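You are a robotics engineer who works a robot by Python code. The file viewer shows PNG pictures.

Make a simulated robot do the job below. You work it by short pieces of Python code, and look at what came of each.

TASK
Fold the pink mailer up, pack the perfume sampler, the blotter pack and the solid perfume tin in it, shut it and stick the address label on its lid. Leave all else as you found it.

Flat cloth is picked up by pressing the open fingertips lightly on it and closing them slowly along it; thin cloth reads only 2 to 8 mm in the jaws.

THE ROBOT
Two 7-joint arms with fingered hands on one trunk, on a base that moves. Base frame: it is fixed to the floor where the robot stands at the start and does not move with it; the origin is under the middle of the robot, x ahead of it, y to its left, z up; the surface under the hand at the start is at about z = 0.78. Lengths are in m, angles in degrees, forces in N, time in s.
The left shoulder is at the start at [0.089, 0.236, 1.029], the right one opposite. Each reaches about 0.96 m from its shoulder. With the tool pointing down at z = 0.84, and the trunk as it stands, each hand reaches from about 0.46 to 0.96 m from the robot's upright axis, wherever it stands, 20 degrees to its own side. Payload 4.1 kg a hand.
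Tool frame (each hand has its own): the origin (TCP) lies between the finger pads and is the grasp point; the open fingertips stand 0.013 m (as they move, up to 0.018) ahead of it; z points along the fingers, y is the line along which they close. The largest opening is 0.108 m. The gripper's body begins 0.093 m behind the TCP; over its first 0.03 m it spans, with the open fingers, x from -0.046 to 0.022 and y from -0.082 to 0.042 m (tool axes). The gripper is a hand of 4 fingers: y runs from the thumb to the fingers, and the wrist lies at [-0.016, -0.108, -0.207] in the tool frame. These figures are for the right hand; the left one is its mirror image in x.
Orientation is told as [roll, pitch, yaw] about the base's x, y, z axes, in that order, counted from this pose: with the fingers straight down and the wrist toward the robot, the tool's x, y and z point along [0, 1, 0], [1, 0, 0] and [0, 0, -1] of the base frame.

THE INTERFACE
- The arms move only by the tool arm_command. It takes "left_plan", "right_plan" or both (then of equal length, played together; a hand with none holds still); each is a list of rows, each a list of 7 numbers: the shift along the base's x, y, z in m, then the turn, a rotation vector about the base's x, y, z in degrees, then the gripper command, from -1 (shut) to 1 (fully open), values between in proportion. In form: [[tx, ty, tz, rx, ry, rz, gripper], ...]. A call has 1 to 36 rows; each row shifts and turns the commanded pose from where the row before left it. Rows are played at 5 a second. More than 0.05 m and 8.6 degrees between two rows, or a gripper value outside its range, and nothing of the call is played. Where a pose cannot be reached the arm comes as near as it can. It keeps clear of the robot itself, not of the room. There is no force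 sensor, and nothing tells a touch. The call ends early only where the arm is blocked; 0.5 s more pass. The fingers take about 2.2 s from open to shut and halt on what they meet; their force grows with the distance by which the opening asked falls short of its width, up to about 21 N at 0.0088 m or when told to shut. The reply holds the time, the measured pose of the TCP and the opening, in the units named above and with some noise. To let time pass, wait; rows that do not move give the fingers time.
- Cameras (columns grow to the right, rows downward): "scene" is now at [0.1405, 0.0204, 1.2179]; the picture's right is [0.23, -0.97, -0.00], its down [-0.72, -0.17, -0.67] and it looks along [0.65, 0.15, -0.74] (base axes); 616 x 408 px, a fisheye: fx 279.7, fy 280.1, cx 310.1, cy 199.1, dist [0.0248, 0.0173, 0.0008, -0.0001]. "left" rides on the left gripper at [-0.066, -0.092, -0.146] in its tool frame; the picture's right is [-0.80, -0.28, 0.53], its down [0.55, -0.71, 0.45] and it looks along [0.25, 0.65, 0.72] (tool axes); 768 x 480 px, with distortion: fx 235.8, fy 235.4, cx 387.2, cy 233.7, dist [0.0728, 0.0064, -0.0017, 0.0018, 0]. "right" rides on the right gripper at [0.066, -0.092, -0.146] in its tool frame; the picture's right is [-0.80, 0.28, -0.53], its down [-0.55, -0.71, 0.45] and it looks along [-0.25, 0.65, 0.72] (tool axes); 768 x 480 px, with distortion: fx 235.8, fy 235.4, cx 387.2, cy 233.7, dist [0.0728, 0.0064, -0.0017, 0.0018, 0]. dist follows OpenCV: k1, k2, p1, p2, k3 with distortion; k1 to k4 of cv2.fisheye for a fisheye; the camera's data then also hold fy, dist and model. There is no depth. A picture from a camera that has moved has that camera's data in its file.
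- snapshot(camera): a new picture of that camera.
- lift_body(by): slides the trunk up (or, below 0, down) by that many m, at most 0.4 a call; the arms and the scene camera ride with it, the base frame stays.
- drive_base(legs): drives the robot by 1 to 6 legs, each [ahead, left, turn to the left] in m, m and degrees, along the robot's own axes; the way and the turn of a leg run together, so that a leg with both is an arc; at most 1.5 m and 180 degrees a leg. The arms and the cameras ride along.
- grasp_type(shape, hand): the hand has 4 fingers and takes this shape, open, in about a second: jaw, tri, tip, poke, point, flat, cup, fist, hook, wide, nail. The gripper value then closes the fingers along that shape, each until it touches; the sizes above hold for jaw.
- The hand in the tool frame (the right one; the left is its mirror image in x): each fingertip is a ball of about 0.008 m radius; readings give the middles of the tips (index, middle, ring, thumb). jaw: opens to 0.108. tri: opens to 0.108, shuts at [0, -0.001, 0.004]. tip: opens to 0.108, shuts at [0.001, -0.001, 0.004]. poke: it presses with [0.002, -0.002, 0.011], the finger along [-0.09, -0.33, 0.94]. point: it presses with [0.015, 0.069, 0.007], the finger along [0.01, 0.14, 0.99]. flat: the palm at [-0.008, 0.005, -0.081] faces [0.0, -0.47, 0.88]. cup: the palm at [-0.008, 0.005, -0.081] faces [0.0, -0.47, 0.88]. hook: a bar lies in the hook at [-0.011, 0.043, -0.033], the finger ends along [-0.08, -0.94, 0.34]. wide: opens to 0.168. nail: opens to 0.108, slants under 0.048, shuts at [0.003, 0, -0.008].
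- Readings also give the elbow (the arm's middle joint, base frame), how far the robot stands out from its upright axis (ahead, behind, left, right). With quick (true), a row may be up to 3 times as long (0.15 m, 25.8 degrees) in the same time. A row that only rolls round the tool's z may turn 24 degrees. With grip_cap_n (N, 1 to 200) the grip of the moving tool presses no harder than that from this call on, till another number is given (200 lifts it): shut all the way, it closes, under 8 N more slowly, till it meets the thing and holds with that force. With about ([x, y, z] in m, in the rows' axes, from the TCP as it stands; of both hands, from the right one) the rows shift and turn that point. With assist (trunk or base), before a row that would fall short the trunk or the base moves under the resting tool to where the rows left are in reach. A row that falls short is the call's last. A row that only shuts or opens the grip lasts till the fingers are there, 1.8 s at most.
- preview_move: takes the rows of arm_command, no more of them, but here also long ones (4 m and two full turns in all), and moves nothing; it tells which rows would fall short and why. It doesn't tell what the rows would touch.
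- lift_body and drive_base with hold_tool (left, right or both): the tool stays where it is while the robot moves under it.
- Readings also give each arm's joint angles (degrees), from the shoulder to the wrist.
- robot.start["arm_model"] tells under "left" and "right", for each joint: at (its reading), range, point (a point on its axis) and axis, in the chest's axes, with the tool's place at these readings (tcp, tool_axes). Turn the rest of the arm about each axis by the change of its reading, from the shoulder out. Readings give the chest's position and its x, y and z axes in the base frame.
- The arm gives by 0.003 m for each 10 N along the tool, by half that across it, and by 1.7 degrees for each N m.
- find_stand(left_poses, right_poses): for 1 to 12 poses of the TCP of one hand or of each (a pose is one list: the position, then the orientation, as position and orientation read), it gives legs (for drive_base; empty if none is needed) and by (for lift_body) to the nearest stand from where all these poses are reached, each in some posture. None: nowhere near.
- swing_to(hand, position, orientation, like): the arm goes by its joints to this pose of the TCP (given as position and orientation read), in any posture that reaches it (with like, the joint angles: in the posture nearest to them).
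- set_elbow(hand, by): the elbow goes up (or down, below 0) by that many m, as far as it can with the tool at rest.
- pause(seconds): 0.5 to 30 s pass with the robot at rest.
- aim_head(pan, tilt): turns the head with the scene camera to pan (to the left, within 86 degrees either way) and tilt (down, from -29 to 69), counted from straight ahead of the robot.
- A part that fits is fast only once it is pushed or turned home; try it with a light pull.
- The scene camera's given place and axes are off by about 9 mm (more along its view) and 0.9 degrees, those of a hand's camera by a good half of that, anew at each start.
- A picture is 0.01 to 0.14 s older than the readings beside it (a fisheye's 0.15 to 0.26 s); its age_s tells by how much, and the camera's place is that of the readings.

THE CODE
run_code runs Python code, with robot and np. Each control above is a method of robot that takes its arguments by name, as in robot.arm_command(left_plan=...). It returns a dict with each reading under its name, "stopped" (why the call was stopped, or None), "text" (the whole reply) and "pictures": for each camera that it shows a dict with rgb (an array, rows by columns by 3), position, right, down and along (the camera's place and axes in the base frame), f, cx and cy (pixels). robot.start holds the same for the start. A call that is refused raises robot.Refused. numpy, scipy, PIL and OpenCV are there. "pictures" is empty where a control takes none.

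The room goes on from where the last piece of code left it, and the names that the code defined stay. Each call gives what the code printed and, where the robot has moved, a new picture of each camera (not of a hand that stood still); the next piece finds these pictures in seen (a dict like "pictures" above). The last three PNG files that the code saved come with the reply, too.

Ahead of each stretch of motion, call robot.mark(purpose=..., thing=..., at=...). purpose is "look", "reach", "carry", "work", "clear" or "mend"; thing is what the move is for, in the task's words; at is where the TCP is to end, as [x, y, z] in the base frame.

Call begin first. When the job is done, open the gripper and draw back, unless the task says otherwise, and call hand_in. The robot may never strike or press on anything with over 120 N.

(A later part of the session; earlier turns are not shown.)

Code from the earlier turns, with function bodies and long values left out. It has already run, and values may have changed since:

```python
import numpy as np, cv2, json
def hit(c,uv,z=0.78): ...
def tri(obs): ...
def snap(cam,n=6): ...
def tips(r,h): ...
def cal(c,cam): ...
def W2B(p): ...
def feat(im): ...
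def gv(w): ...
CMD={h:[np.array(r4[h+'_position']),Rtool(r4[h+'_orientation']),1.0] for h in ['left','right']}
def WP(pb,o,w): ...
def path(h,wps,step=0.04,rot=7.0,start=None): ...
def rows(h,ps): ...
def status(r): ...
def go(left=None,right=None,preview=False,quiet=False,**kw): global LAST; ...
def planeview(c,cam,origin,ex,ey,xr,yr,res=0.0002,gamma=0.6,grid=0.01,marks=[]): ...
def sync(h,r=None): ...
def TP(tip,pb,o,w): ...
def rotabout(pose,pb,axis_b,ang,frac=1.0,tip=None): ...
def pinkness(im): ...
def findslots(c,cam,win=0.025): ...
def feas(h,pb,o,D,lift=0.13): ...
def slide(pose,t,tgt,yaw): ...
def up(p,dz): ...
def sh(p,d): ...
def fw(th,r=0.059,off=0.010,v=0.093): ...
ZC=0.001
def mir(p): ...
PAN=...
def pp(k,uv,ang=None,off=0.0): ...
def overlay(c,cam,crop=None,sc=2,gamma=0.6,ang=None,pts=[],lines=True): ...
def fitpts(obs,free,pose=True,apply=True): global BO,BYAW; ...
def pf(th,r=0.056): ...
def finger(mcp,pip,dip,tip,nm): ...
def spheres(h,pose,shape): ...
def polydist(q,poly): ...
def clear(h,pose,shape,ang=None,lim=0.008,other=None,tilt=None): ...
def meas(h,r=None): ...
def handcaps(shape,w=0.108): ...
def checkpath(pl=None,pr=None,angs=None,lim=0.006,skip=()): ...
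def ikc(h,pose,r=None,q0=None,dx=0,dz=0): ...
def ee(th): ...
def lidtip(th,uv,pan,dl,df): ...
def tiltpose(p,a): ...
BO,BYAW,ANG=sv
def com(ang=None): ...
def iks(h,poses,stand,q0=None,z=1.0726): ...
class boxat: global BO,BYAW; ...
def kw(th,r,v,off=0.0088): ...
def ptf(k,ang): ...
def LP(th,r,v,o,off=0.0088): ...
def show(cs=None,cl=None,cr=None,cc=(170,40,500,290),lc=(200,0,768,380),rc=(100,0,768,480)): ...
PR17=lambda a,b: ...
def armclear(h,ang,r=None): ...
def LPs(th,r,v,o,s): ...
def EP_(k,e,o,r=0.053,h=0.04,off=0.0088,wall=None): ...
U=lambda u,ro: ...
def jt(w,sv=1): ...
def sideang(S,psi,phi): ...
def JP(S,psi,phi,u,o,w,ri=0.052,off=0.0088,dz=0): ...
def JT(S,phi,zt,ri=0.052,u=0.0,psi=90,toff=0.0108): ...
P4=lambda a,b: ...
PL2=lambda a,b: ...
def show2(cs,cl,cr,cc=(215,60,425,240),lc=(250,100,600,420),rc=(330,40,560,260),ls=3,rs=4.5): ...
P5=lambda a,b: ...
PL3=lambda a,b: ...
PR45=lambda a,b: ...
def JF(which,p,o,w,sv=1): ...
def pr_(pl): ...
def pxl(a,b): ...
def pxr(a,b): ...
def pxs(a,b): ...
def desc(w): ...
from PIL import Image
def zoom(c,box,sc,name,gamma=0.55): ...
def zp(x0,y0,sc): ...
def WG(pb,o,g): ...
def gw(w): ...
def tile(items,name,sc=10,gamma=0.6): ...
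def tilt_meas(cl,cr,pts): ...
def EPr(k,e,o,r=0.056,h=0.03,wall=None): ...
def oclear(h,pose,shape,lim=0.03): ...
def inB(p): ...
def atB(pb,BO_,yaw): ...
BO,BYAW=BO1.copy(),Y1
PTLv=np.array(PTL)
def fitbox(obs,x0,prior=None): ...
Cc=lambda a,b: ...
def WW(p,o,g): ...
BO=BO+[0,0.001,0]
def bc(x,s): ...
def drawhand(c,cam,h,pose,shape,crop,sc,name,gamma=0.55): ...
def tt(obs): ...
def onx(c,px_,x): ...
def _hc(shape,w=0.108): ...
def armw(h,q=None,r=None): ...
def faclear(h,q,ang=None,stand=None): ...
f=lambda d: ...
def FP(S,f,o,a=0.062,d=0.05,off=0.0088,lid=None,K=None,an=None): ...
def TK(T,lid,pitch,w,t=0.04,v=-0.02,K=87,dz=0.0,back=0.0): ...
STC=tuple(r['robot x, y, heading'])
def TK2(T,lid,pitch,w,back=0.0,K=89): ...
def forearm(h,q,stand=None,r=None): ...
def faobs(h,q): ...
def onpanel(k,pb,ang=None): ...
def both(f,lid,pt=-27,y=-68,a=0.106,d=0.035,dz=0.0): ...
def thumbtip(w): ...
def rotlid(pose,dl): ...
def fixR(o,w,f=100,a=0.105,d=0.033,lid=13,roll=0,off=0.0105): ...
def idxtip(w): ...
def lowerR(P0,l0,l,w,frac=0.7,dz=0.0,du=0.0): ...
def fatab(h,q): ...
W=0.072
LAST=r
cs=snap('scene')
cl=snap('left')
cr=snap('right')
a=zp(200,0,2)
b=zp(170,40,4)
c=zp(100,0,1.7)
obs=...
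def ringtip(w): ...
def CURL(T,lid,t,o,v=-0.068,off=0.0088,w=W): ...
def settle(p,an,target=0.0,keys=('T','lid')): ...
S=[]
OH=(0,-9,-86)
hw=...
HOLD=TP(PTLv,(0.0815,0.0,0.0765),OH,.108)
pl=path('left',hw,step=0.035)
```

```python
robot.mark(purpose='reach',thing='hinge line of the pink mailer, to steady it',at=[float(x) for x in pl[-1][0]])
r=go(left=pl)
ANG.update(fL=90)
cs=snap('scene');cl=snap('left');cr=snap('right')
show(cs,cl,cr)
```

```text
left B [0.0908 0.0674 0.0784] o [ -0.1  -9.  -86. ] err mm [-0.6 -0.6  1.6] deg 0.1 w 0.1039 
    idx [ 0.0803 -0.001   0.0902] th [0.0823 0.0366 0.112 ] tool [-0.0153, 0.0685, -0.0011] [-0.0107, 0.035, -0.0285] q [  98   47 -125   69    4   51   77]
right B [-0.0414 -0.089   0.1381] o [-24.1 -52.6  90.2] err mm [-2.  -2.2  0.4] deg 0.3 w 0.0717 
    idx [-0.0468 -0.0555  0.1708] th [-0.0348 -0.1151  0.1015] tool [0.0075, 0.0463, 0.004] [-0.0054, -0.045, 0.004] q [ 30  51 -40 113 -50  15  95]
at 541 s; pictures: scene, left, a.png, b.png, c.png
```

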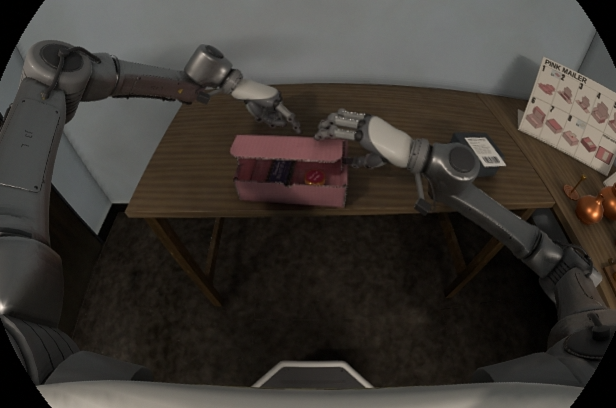

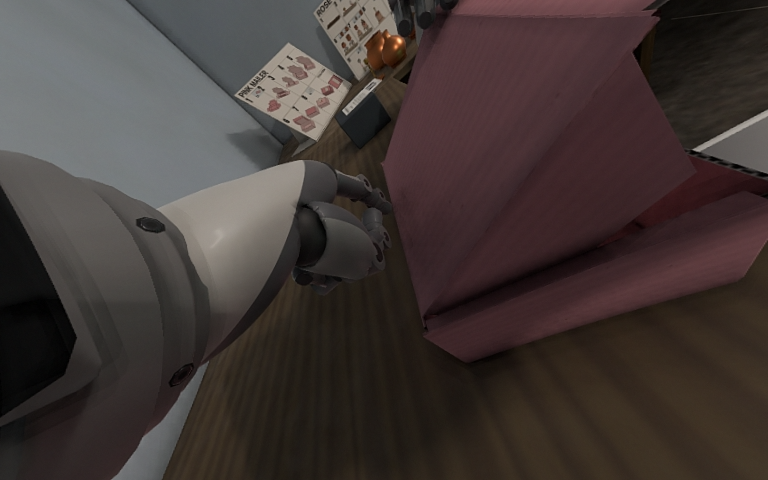

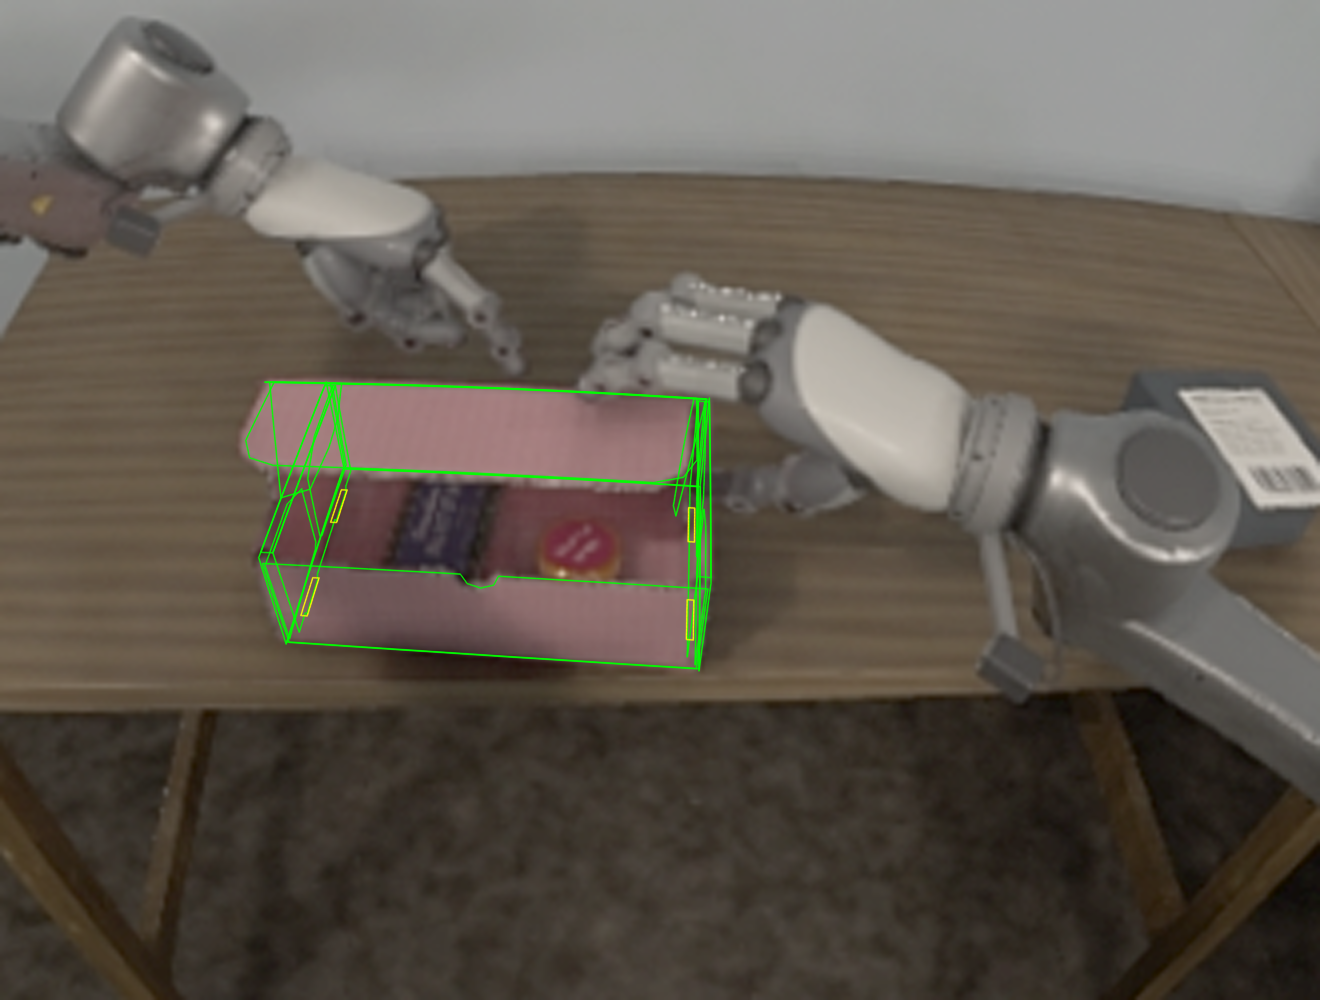

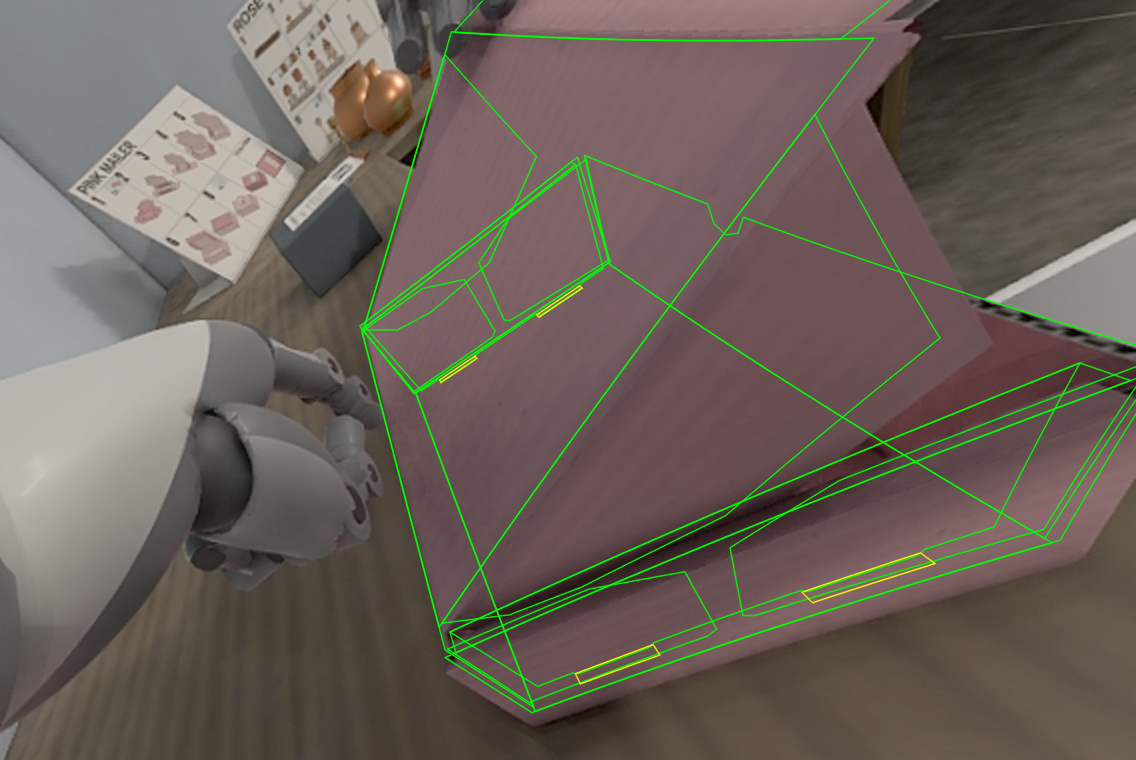

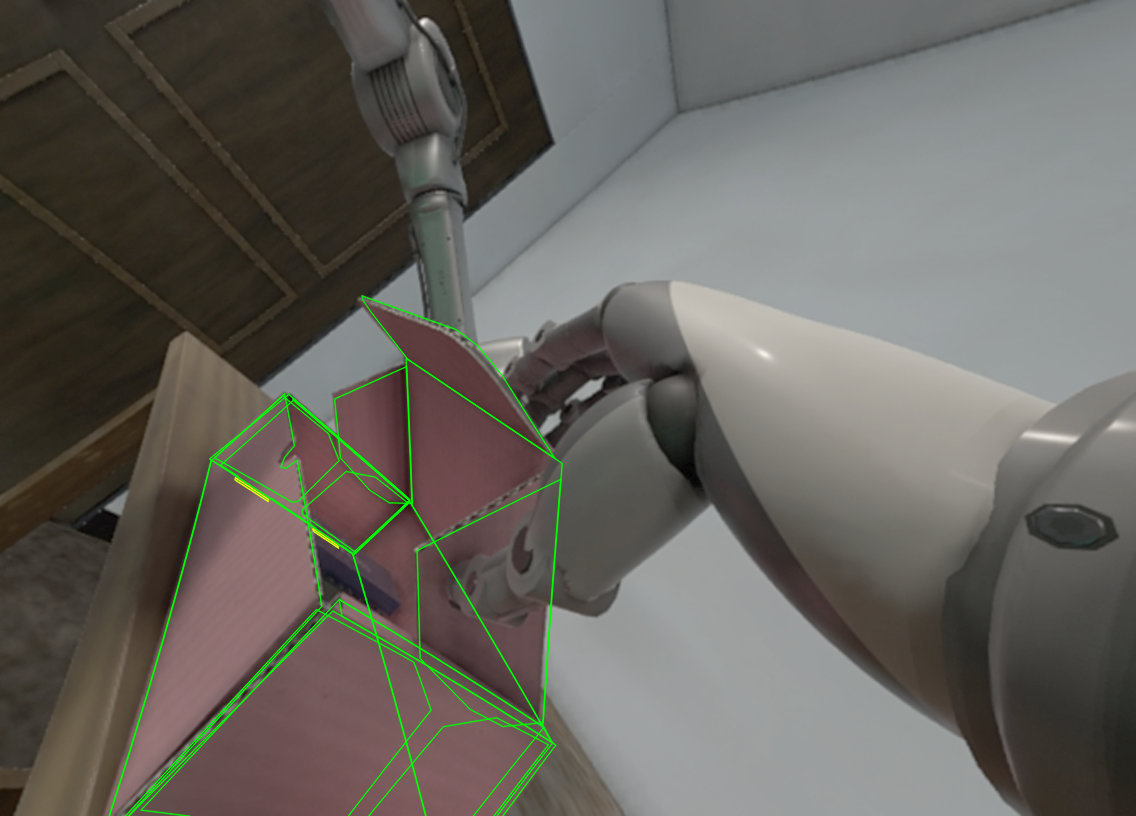

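```python
HOLD=TP(PTLv,(0.081,0.0,0.076),OH,.108)
robot.mark(purpose='work',thing='tuck flap of the pink mailer',at=[float(x) for x in S[3][0][0]])
pl=path('left',[HOLD+[dict(n=3)]])
r=go(left=pl)
pr=path('right',[s[0]+[dict(n=2)] for s in S[:4]])
r=go(right=pr)
ANG.update(fR=90,T=48,lid=54.5)
cs=snap('scene');cl=snap('left');cr=snap('right')
show(cs,cl,cr)
```

```text
left B [0.0893 0.0685 0.0668] o [ -0.2  -9.5 -85.8] err mm [-1.7  0.6  2. ] deg 0.6 w 0.0 
    idx [ 0.0801 -0.0009  0.0797] th [0.0809 0.038  0.1007] tool [-0.0143, 0.0697, -0.0014] [-0.0107, 0.035, -0.0285] q [  97   46 -124   69    4   50   77]
right B [-0.0414 -0.0889  0.1382] o [-24.1 -52.5  90.4] err mm [-2.  -2.1  0.5] deg 0.1 w 0.0718 
    idx [-0.0469 -0.0554  0.1708] th [-0.0347 -0.1151  0.1016] tool [0.0075, 0.0463, 0.004] [-0.0054, -0.045, 0.004] q [ 30  51 -40 113 -50  15  95]
left B [0.0908 0.067  0.0675] o [ -0.2  -9.7 -85.5] err mm [-0.2 -0.9  2.7] deg 0.9 w 0.1038 
    idx [ 0.0812 -0.0002  0.0789] th [0.0825 0.0366 0.1015] tool [-0.0148, 0.0673, 0.0] [-0.0107, 0.035, -0.0285] q [  97   46 -124   69    5   50   77]
right B [-0.1359 -0.0873  0.1273] o [ -0.1 -43.4  66.8] err mm [-1.7 -1.  -0.4] deg 0.5 w 0.0722 
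    idx [-0.1297 -0.0522  0.1537] th [-0.1428 -0.117   0.0945] tool [0.0081, 0.0434, 0.0047] [-0.0054, -0.0443, 0.0032] q [ 56  72 -80 134 -47 -16 118]
at 544 s; pictures: scene, right, left, a.png, b.png, c.png
```

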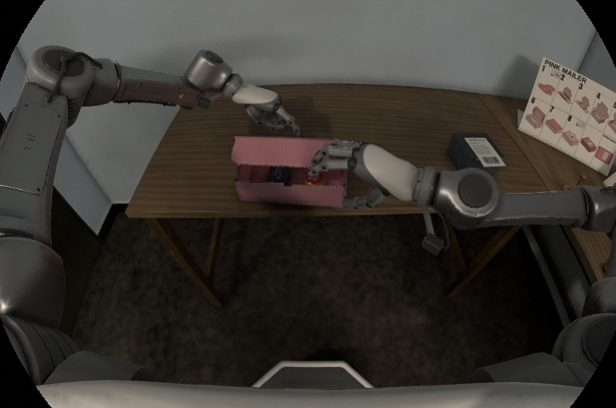

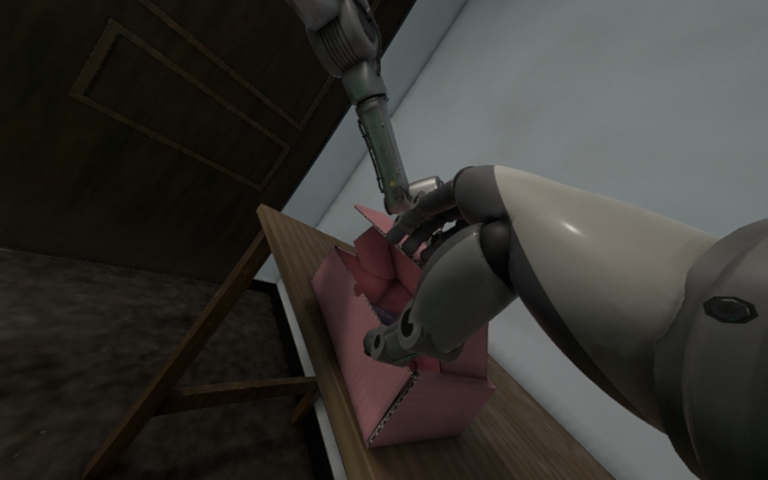

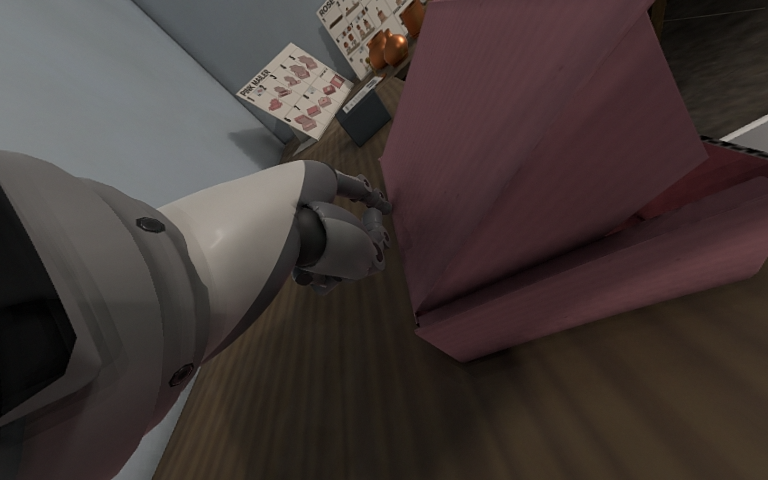

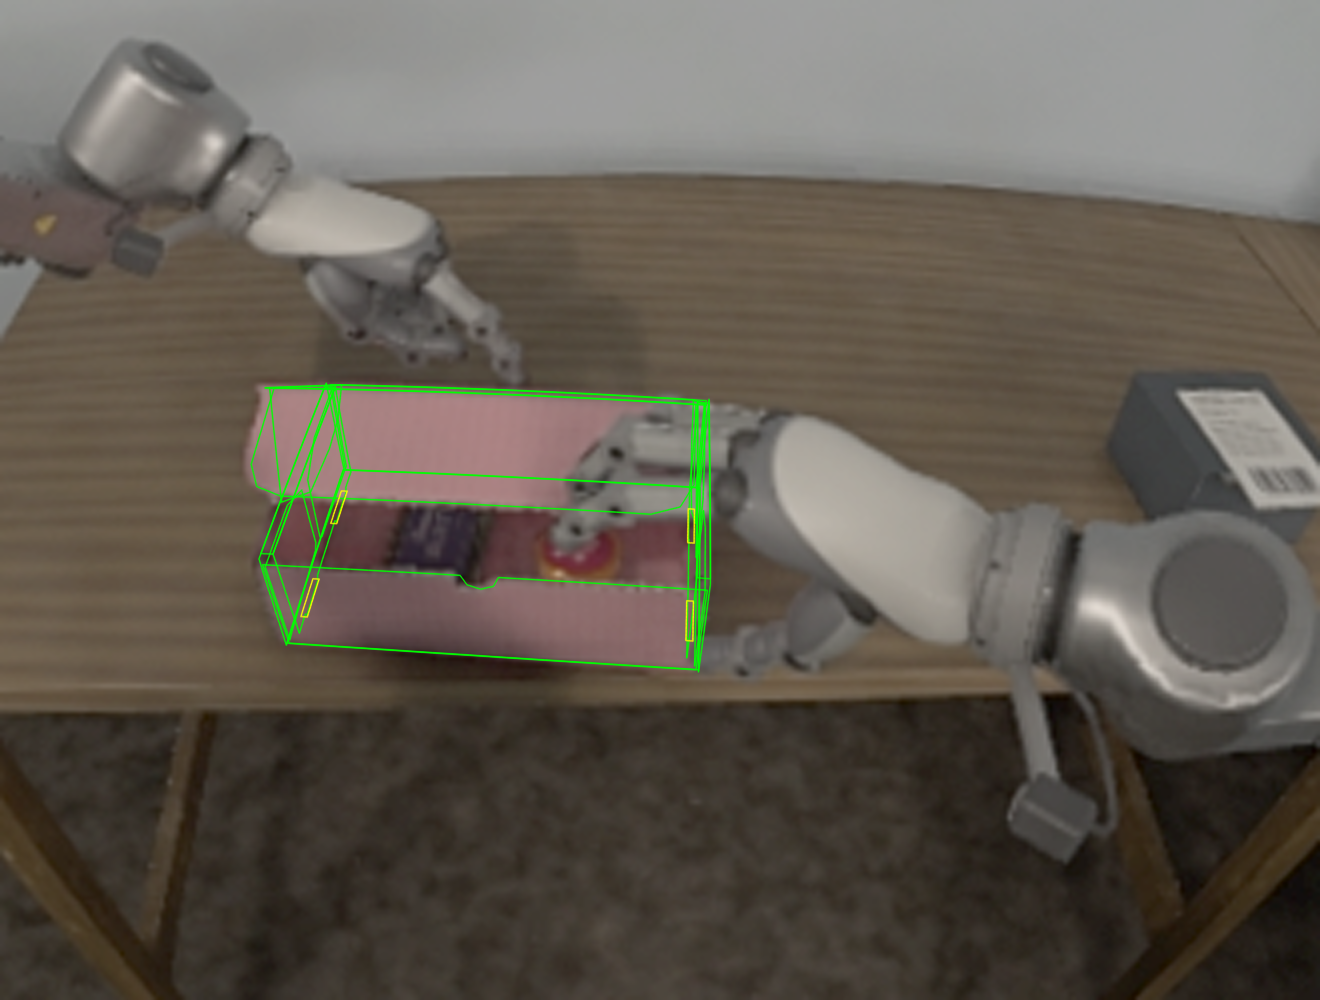

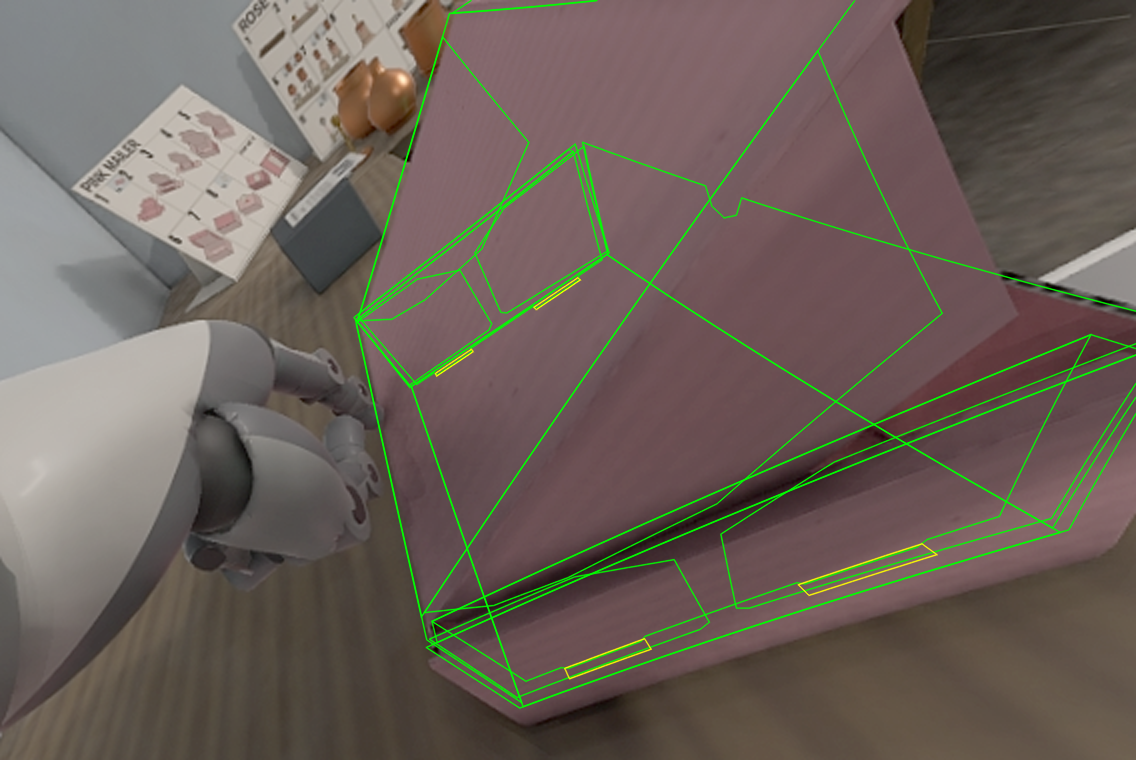

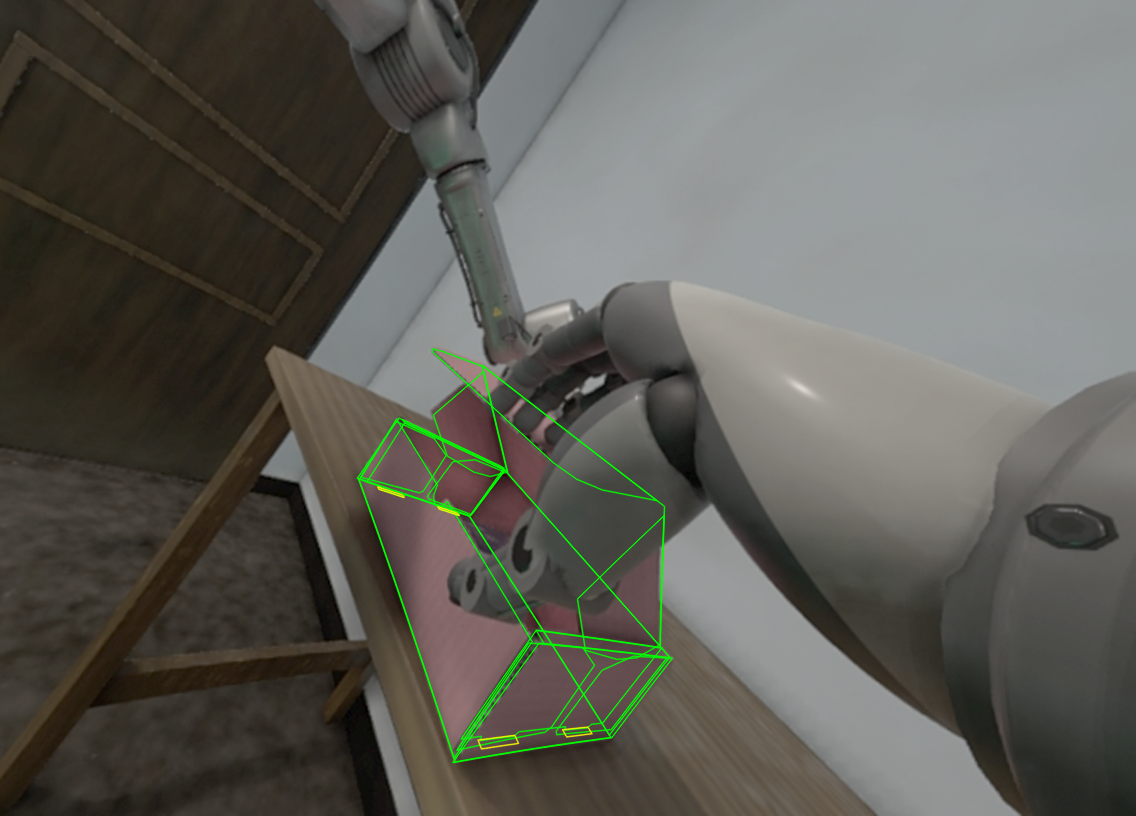

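```python
S2=[CURL(T,lid,t,o,off=0.0072) for T,lid,t,o in [(58,55,0.050,(0,-42,65)),(68,55.8,0.049,(0,-41,63)),(78,56.8,0.047,(0,-41,61)),(88,58,0.046,(0,-40,59)),(97,59.5,0.044,(0,-40,57)),(105,62,0.042,(0,-40,56))]]
for (p,an),q in zip(S2,iks('right',[s[0] for s in S2],STC)):
    print(an['T'],an['lid'],W2B(p[0]+p[1]@ringtip(W)),q[0],q[2],fatab('right',q[0]),clear('right',p,'jaw',an,0.012))
HOLD=TP(PTLv,(0.0805,0.0,0.0745),OH,.108)
robot.mark(purpose='work',thing='tuck flap of the pink mailer',at=[float(x) for x in S2[3][0][0]])
pr=path('right',[s[0]+[dict(n=2)] for s in S2[:4]])
r=go(path('left',[HOLD+[dict(n=3)]]),pr)
ANG.update(T=88,lid=58)
cs=snap('scene');cl=snap('left');cr=snap('right')
show(cs,cl,cr)
```

```text
58 55 [-0.0919 -0.068   0.1475] [ 52  70 -79 134 -38 -18 106] 10 147 {'T:r3': -1, 'T:m3': 2, 'T:r2': 12}
68 55.8 [-0.0891 -0.068   0.1374] [ 51  69 -80 135 -33 -22 101] 9 149 {'T:r3': -1, 'T:m3': 4, 'T:r2': 11}
78 56.8 [-0.0844 -0.068   0.1284] [ 49  67 -79 135 -32 -25  97] 9 148 {'T:r3': -1, 'T:m3': 6, 'T:r2': 9}
88 58 [-0.0795 -0.068   0.1196] [ 49  66 -80 135 -29 -28  94] 8 147 {'T:r3': -1, 'T:r2': 7, 'T:m3': 8}
97 59.5 [-0.0741 -0.068   0.1128] [ 47  64 -79 135 -28 -31  92] 8 147 {'T:r3': -1, 'T:r2': 5, 'T:m3': 10}
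105 62 [-0.0697 -0.068   0.1052] [ 45  63 -78 134 -28 -32  91] 9 143 {'T:r3': -1, 'T:r2': 3, 'T:m3': 11}
left B [0.0892 0.0677 0.065 ] o [ -0.2  -9.6 -85.5] err mm [-1.3 -0.2  1.7] deg 0.8 w 0.1038 
    idx [0.0797 0.0004 0.0763] th [0.081  0.0372 0.099 ] tool [-0.0148, 0.0673, 0.0] [-0.0107, 0.035, -0.0285] q [  97   46 -124   69    5   50   77]
right B [-0.1245 -0.0844  0.0916] o [ -0.5 -40.4  59.5] err mm [-3.8 -2.3 -0. ] deg 0.6 w 0.0724 
    idx [-0.1131 -0.0492  0.1161] th [-0.1359 -0.1145  0.0605] tool [0.0081, 0.0434, 0.0047] [-0.0054, -0.0443, 0.0032] q [ 62  68 -93 135 -41 -31 111]
at 546 s; pictures: scene, right, a.png, b.png, c.png
```

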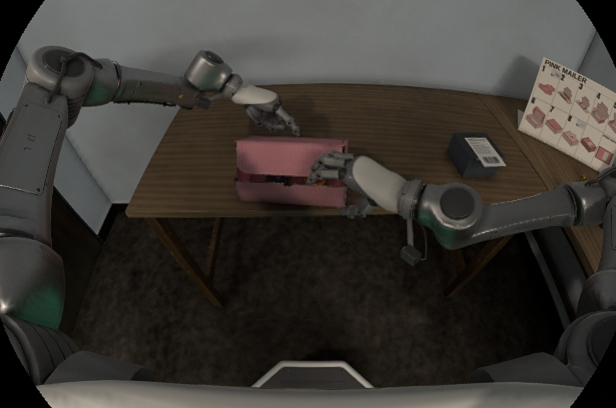

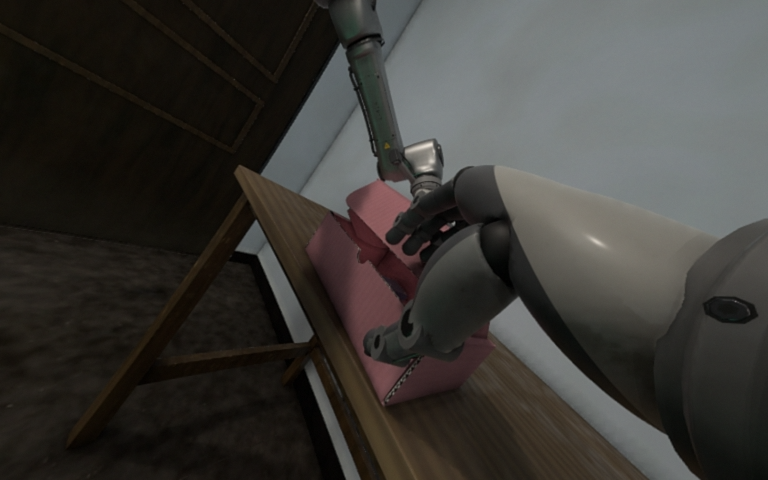

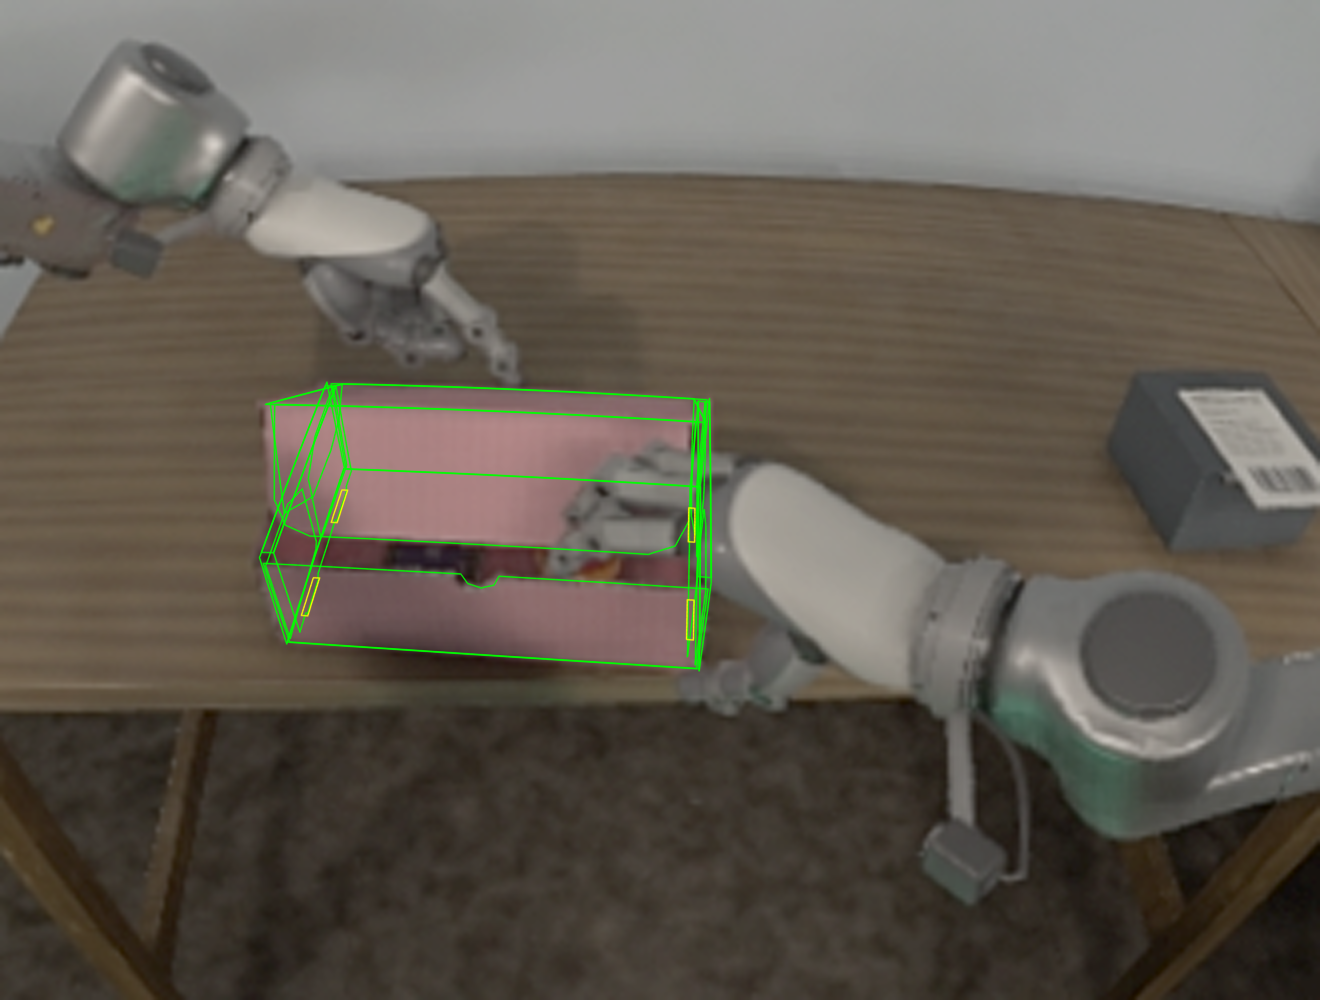

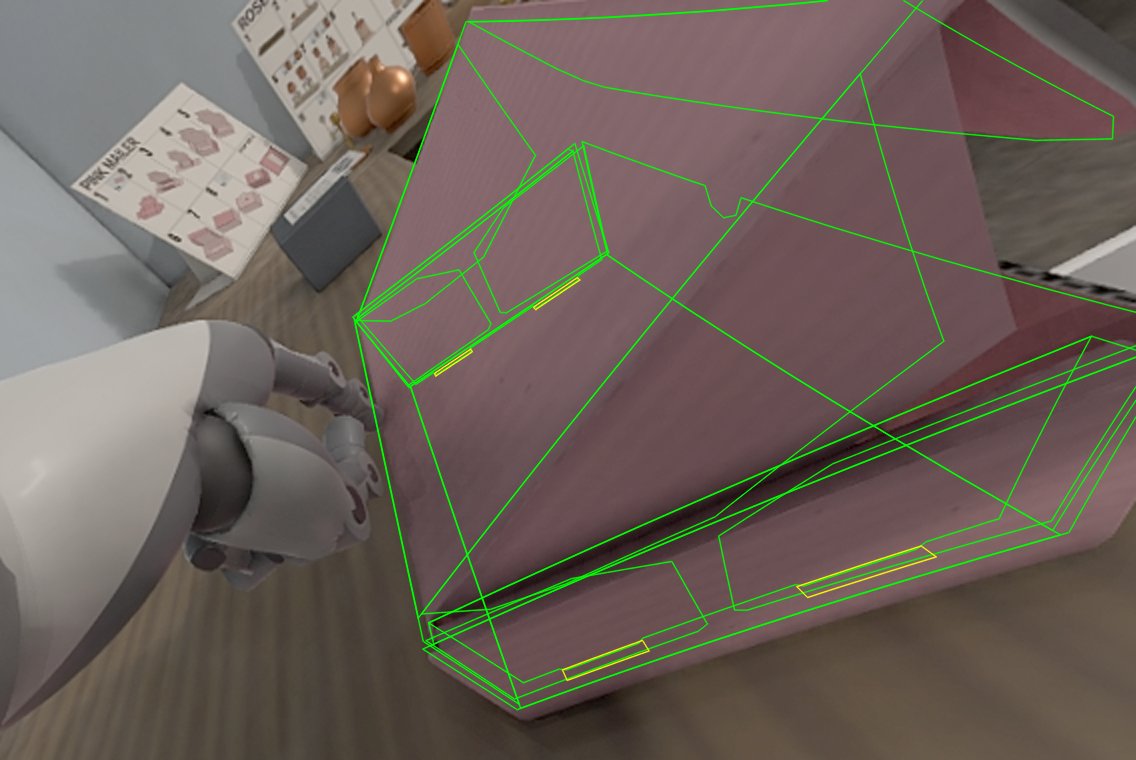

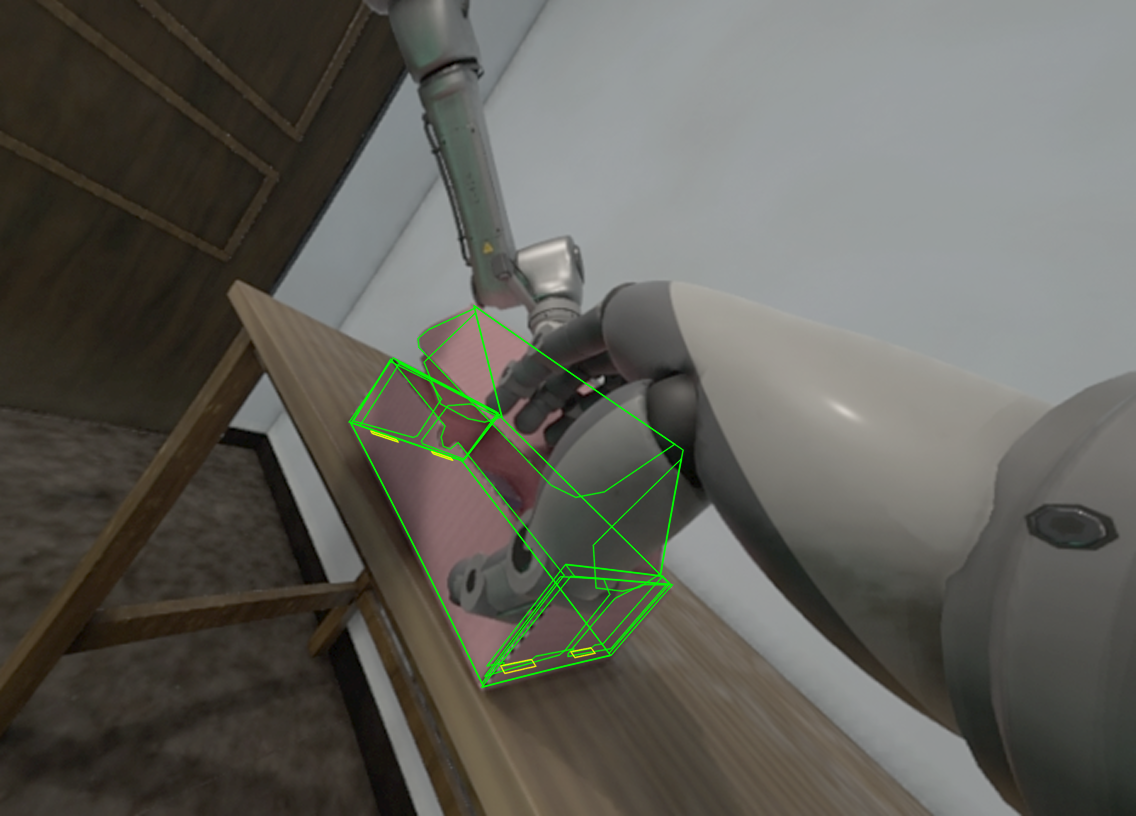

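```python
S3=[CURL(T,lid,t,o,off=0.0065) for T,lid,t,o in [(97,59.5,0.044,(0,-40,57)),(107,63,0.042,(0,-40,56))]]
robot.mark(purpose='work',thing='tuck flap of the pink mailer',at=[float(x) for x in S3[-1][0][0]])
r=go(right=path('right',[s[0]+[dict(n=2)] for s in S3]))
ANG.update(T=104,lid=63)
cs=snap('scene');cl=snap('left');cr=snap('right')
show(cs,cl,cr,rc=(250,120,560,440))
Image.fromarray(overlay(cr,'right',crop=(280,130,520,420),sc=4)).save('c.png')
```

```text
left B [0.0892 0.0677 0.0645] o [ -0.2  -9.6 -85.5] err mm [-1.3 -0.2  1.2] deg 0.8 w 0.1038 
    idx [0.0789 0.     0.0765] th [0.081  0.0372 0.0985] tool [-0.0156, 0.0677, -0.0007] [-0.0107, 0.035, -0.0285] q [  97   46 -124   69    4   50   77]
right B [-0.113  -0.0809  0.0744] o [  0.1 -40.2  56.2] err mm [-2.9 -0.9  0.4] deg 0.3 w 0.0724 
    idx [-0.0996 -0.0463  0.0988] th [-0.1261 -0.1103  0.0434] tool [0.0081, 0.0434, 0.0047] [-0.0054, -0.0443, 0.0032] q [ 60  66 -94 133 -41 -35 110]
at 548 s; pictures: scene, right, a.png, b.png, c.png
```

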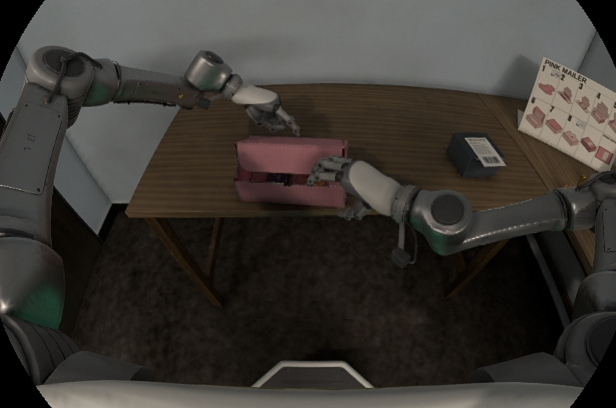

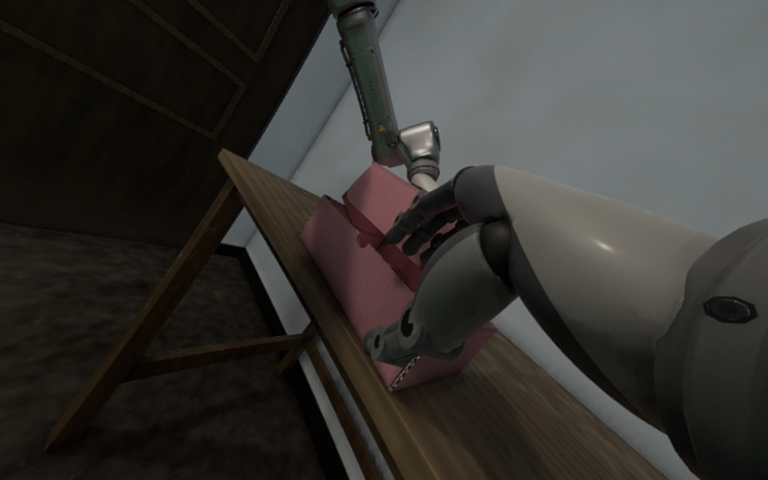

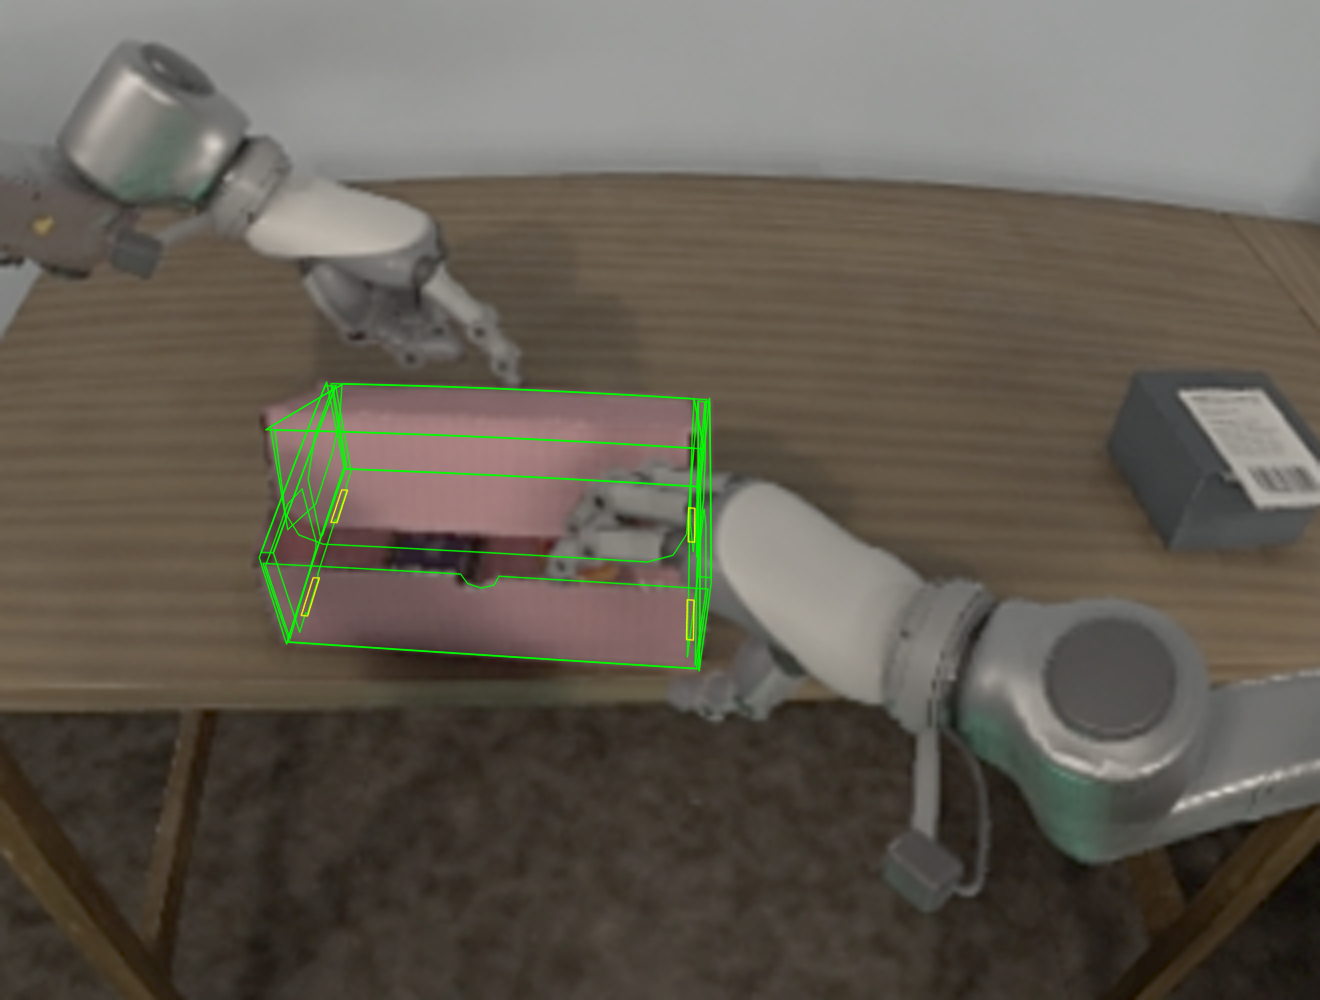

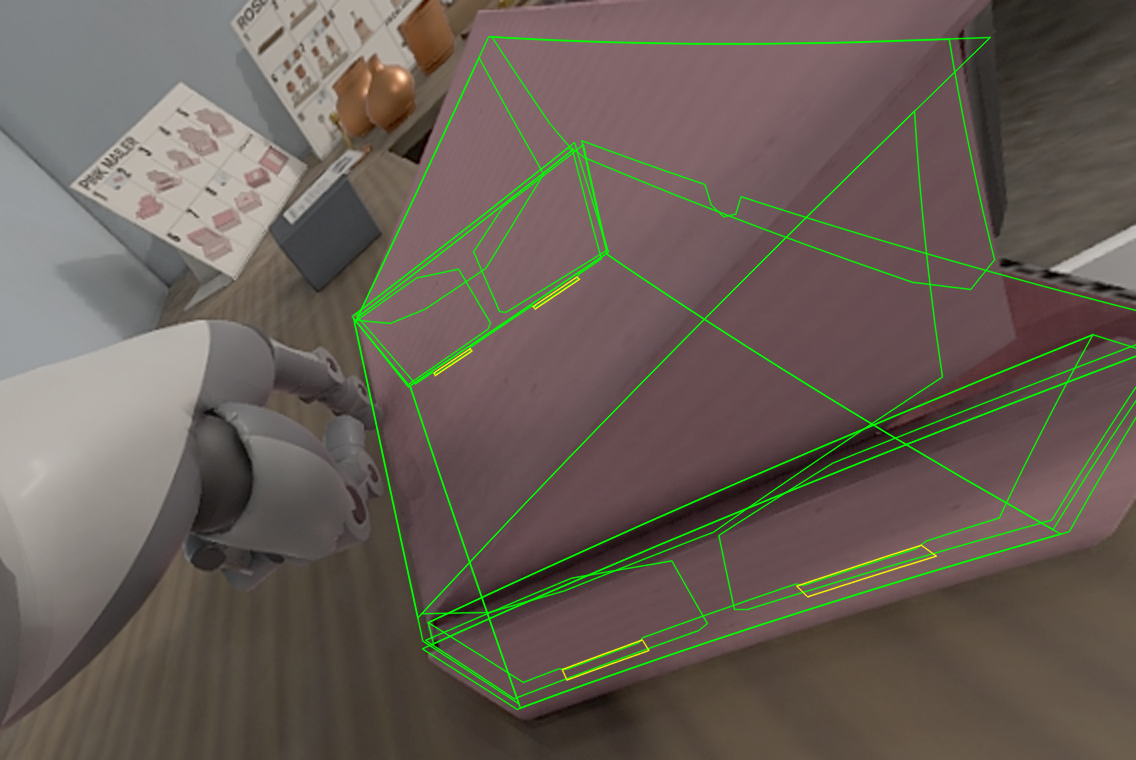

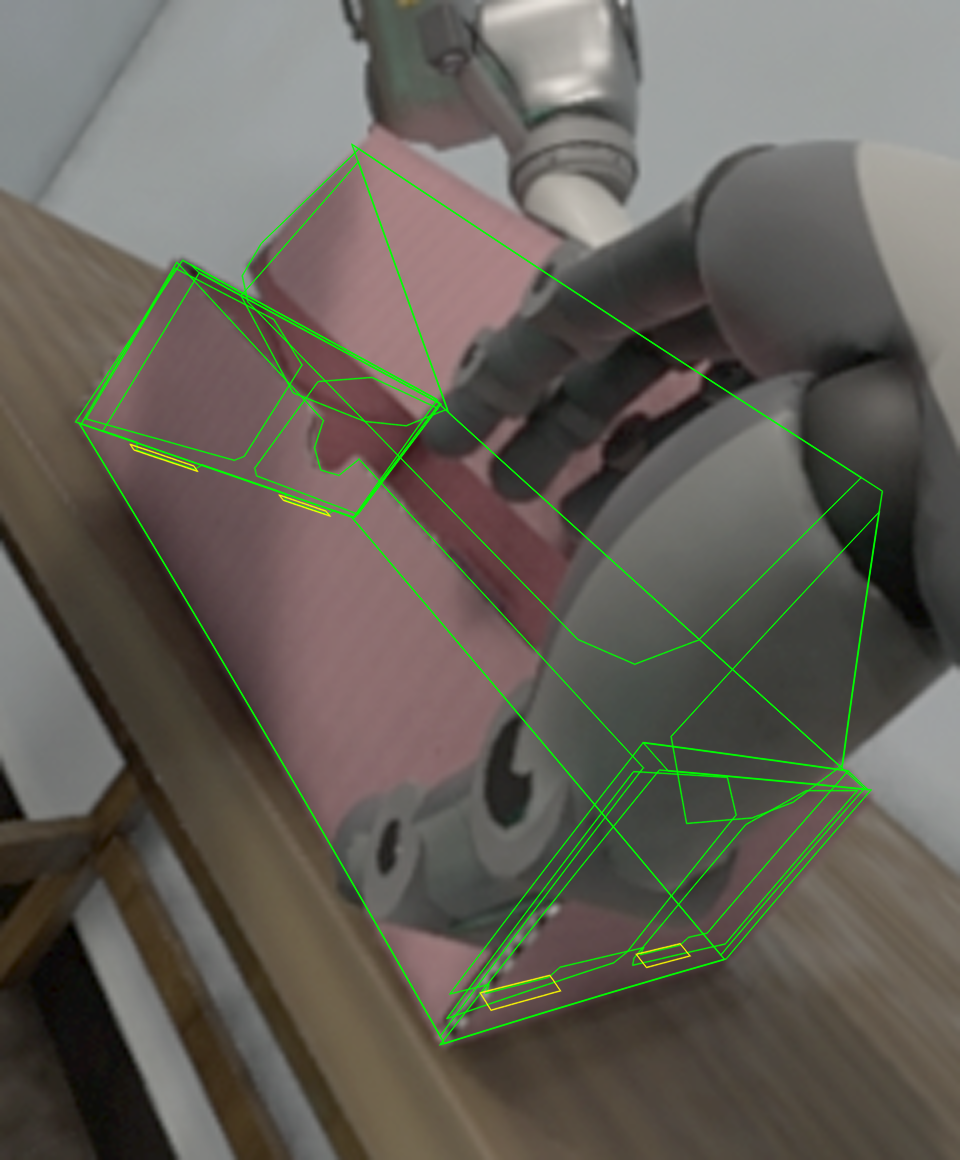

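```python
Image.fromarray(overlay(cr,'right',crop=(280,130,520,420),sc=4,lines=False)).save('c.png')
zoom(cs,(225,125,365,215),9,'a.png',0.7)
zoom(cl,(420,0,768,260),3.5,'b.png',0.7)
```

```text
at 548 s; pictures: c.png, a.png, b.png
```

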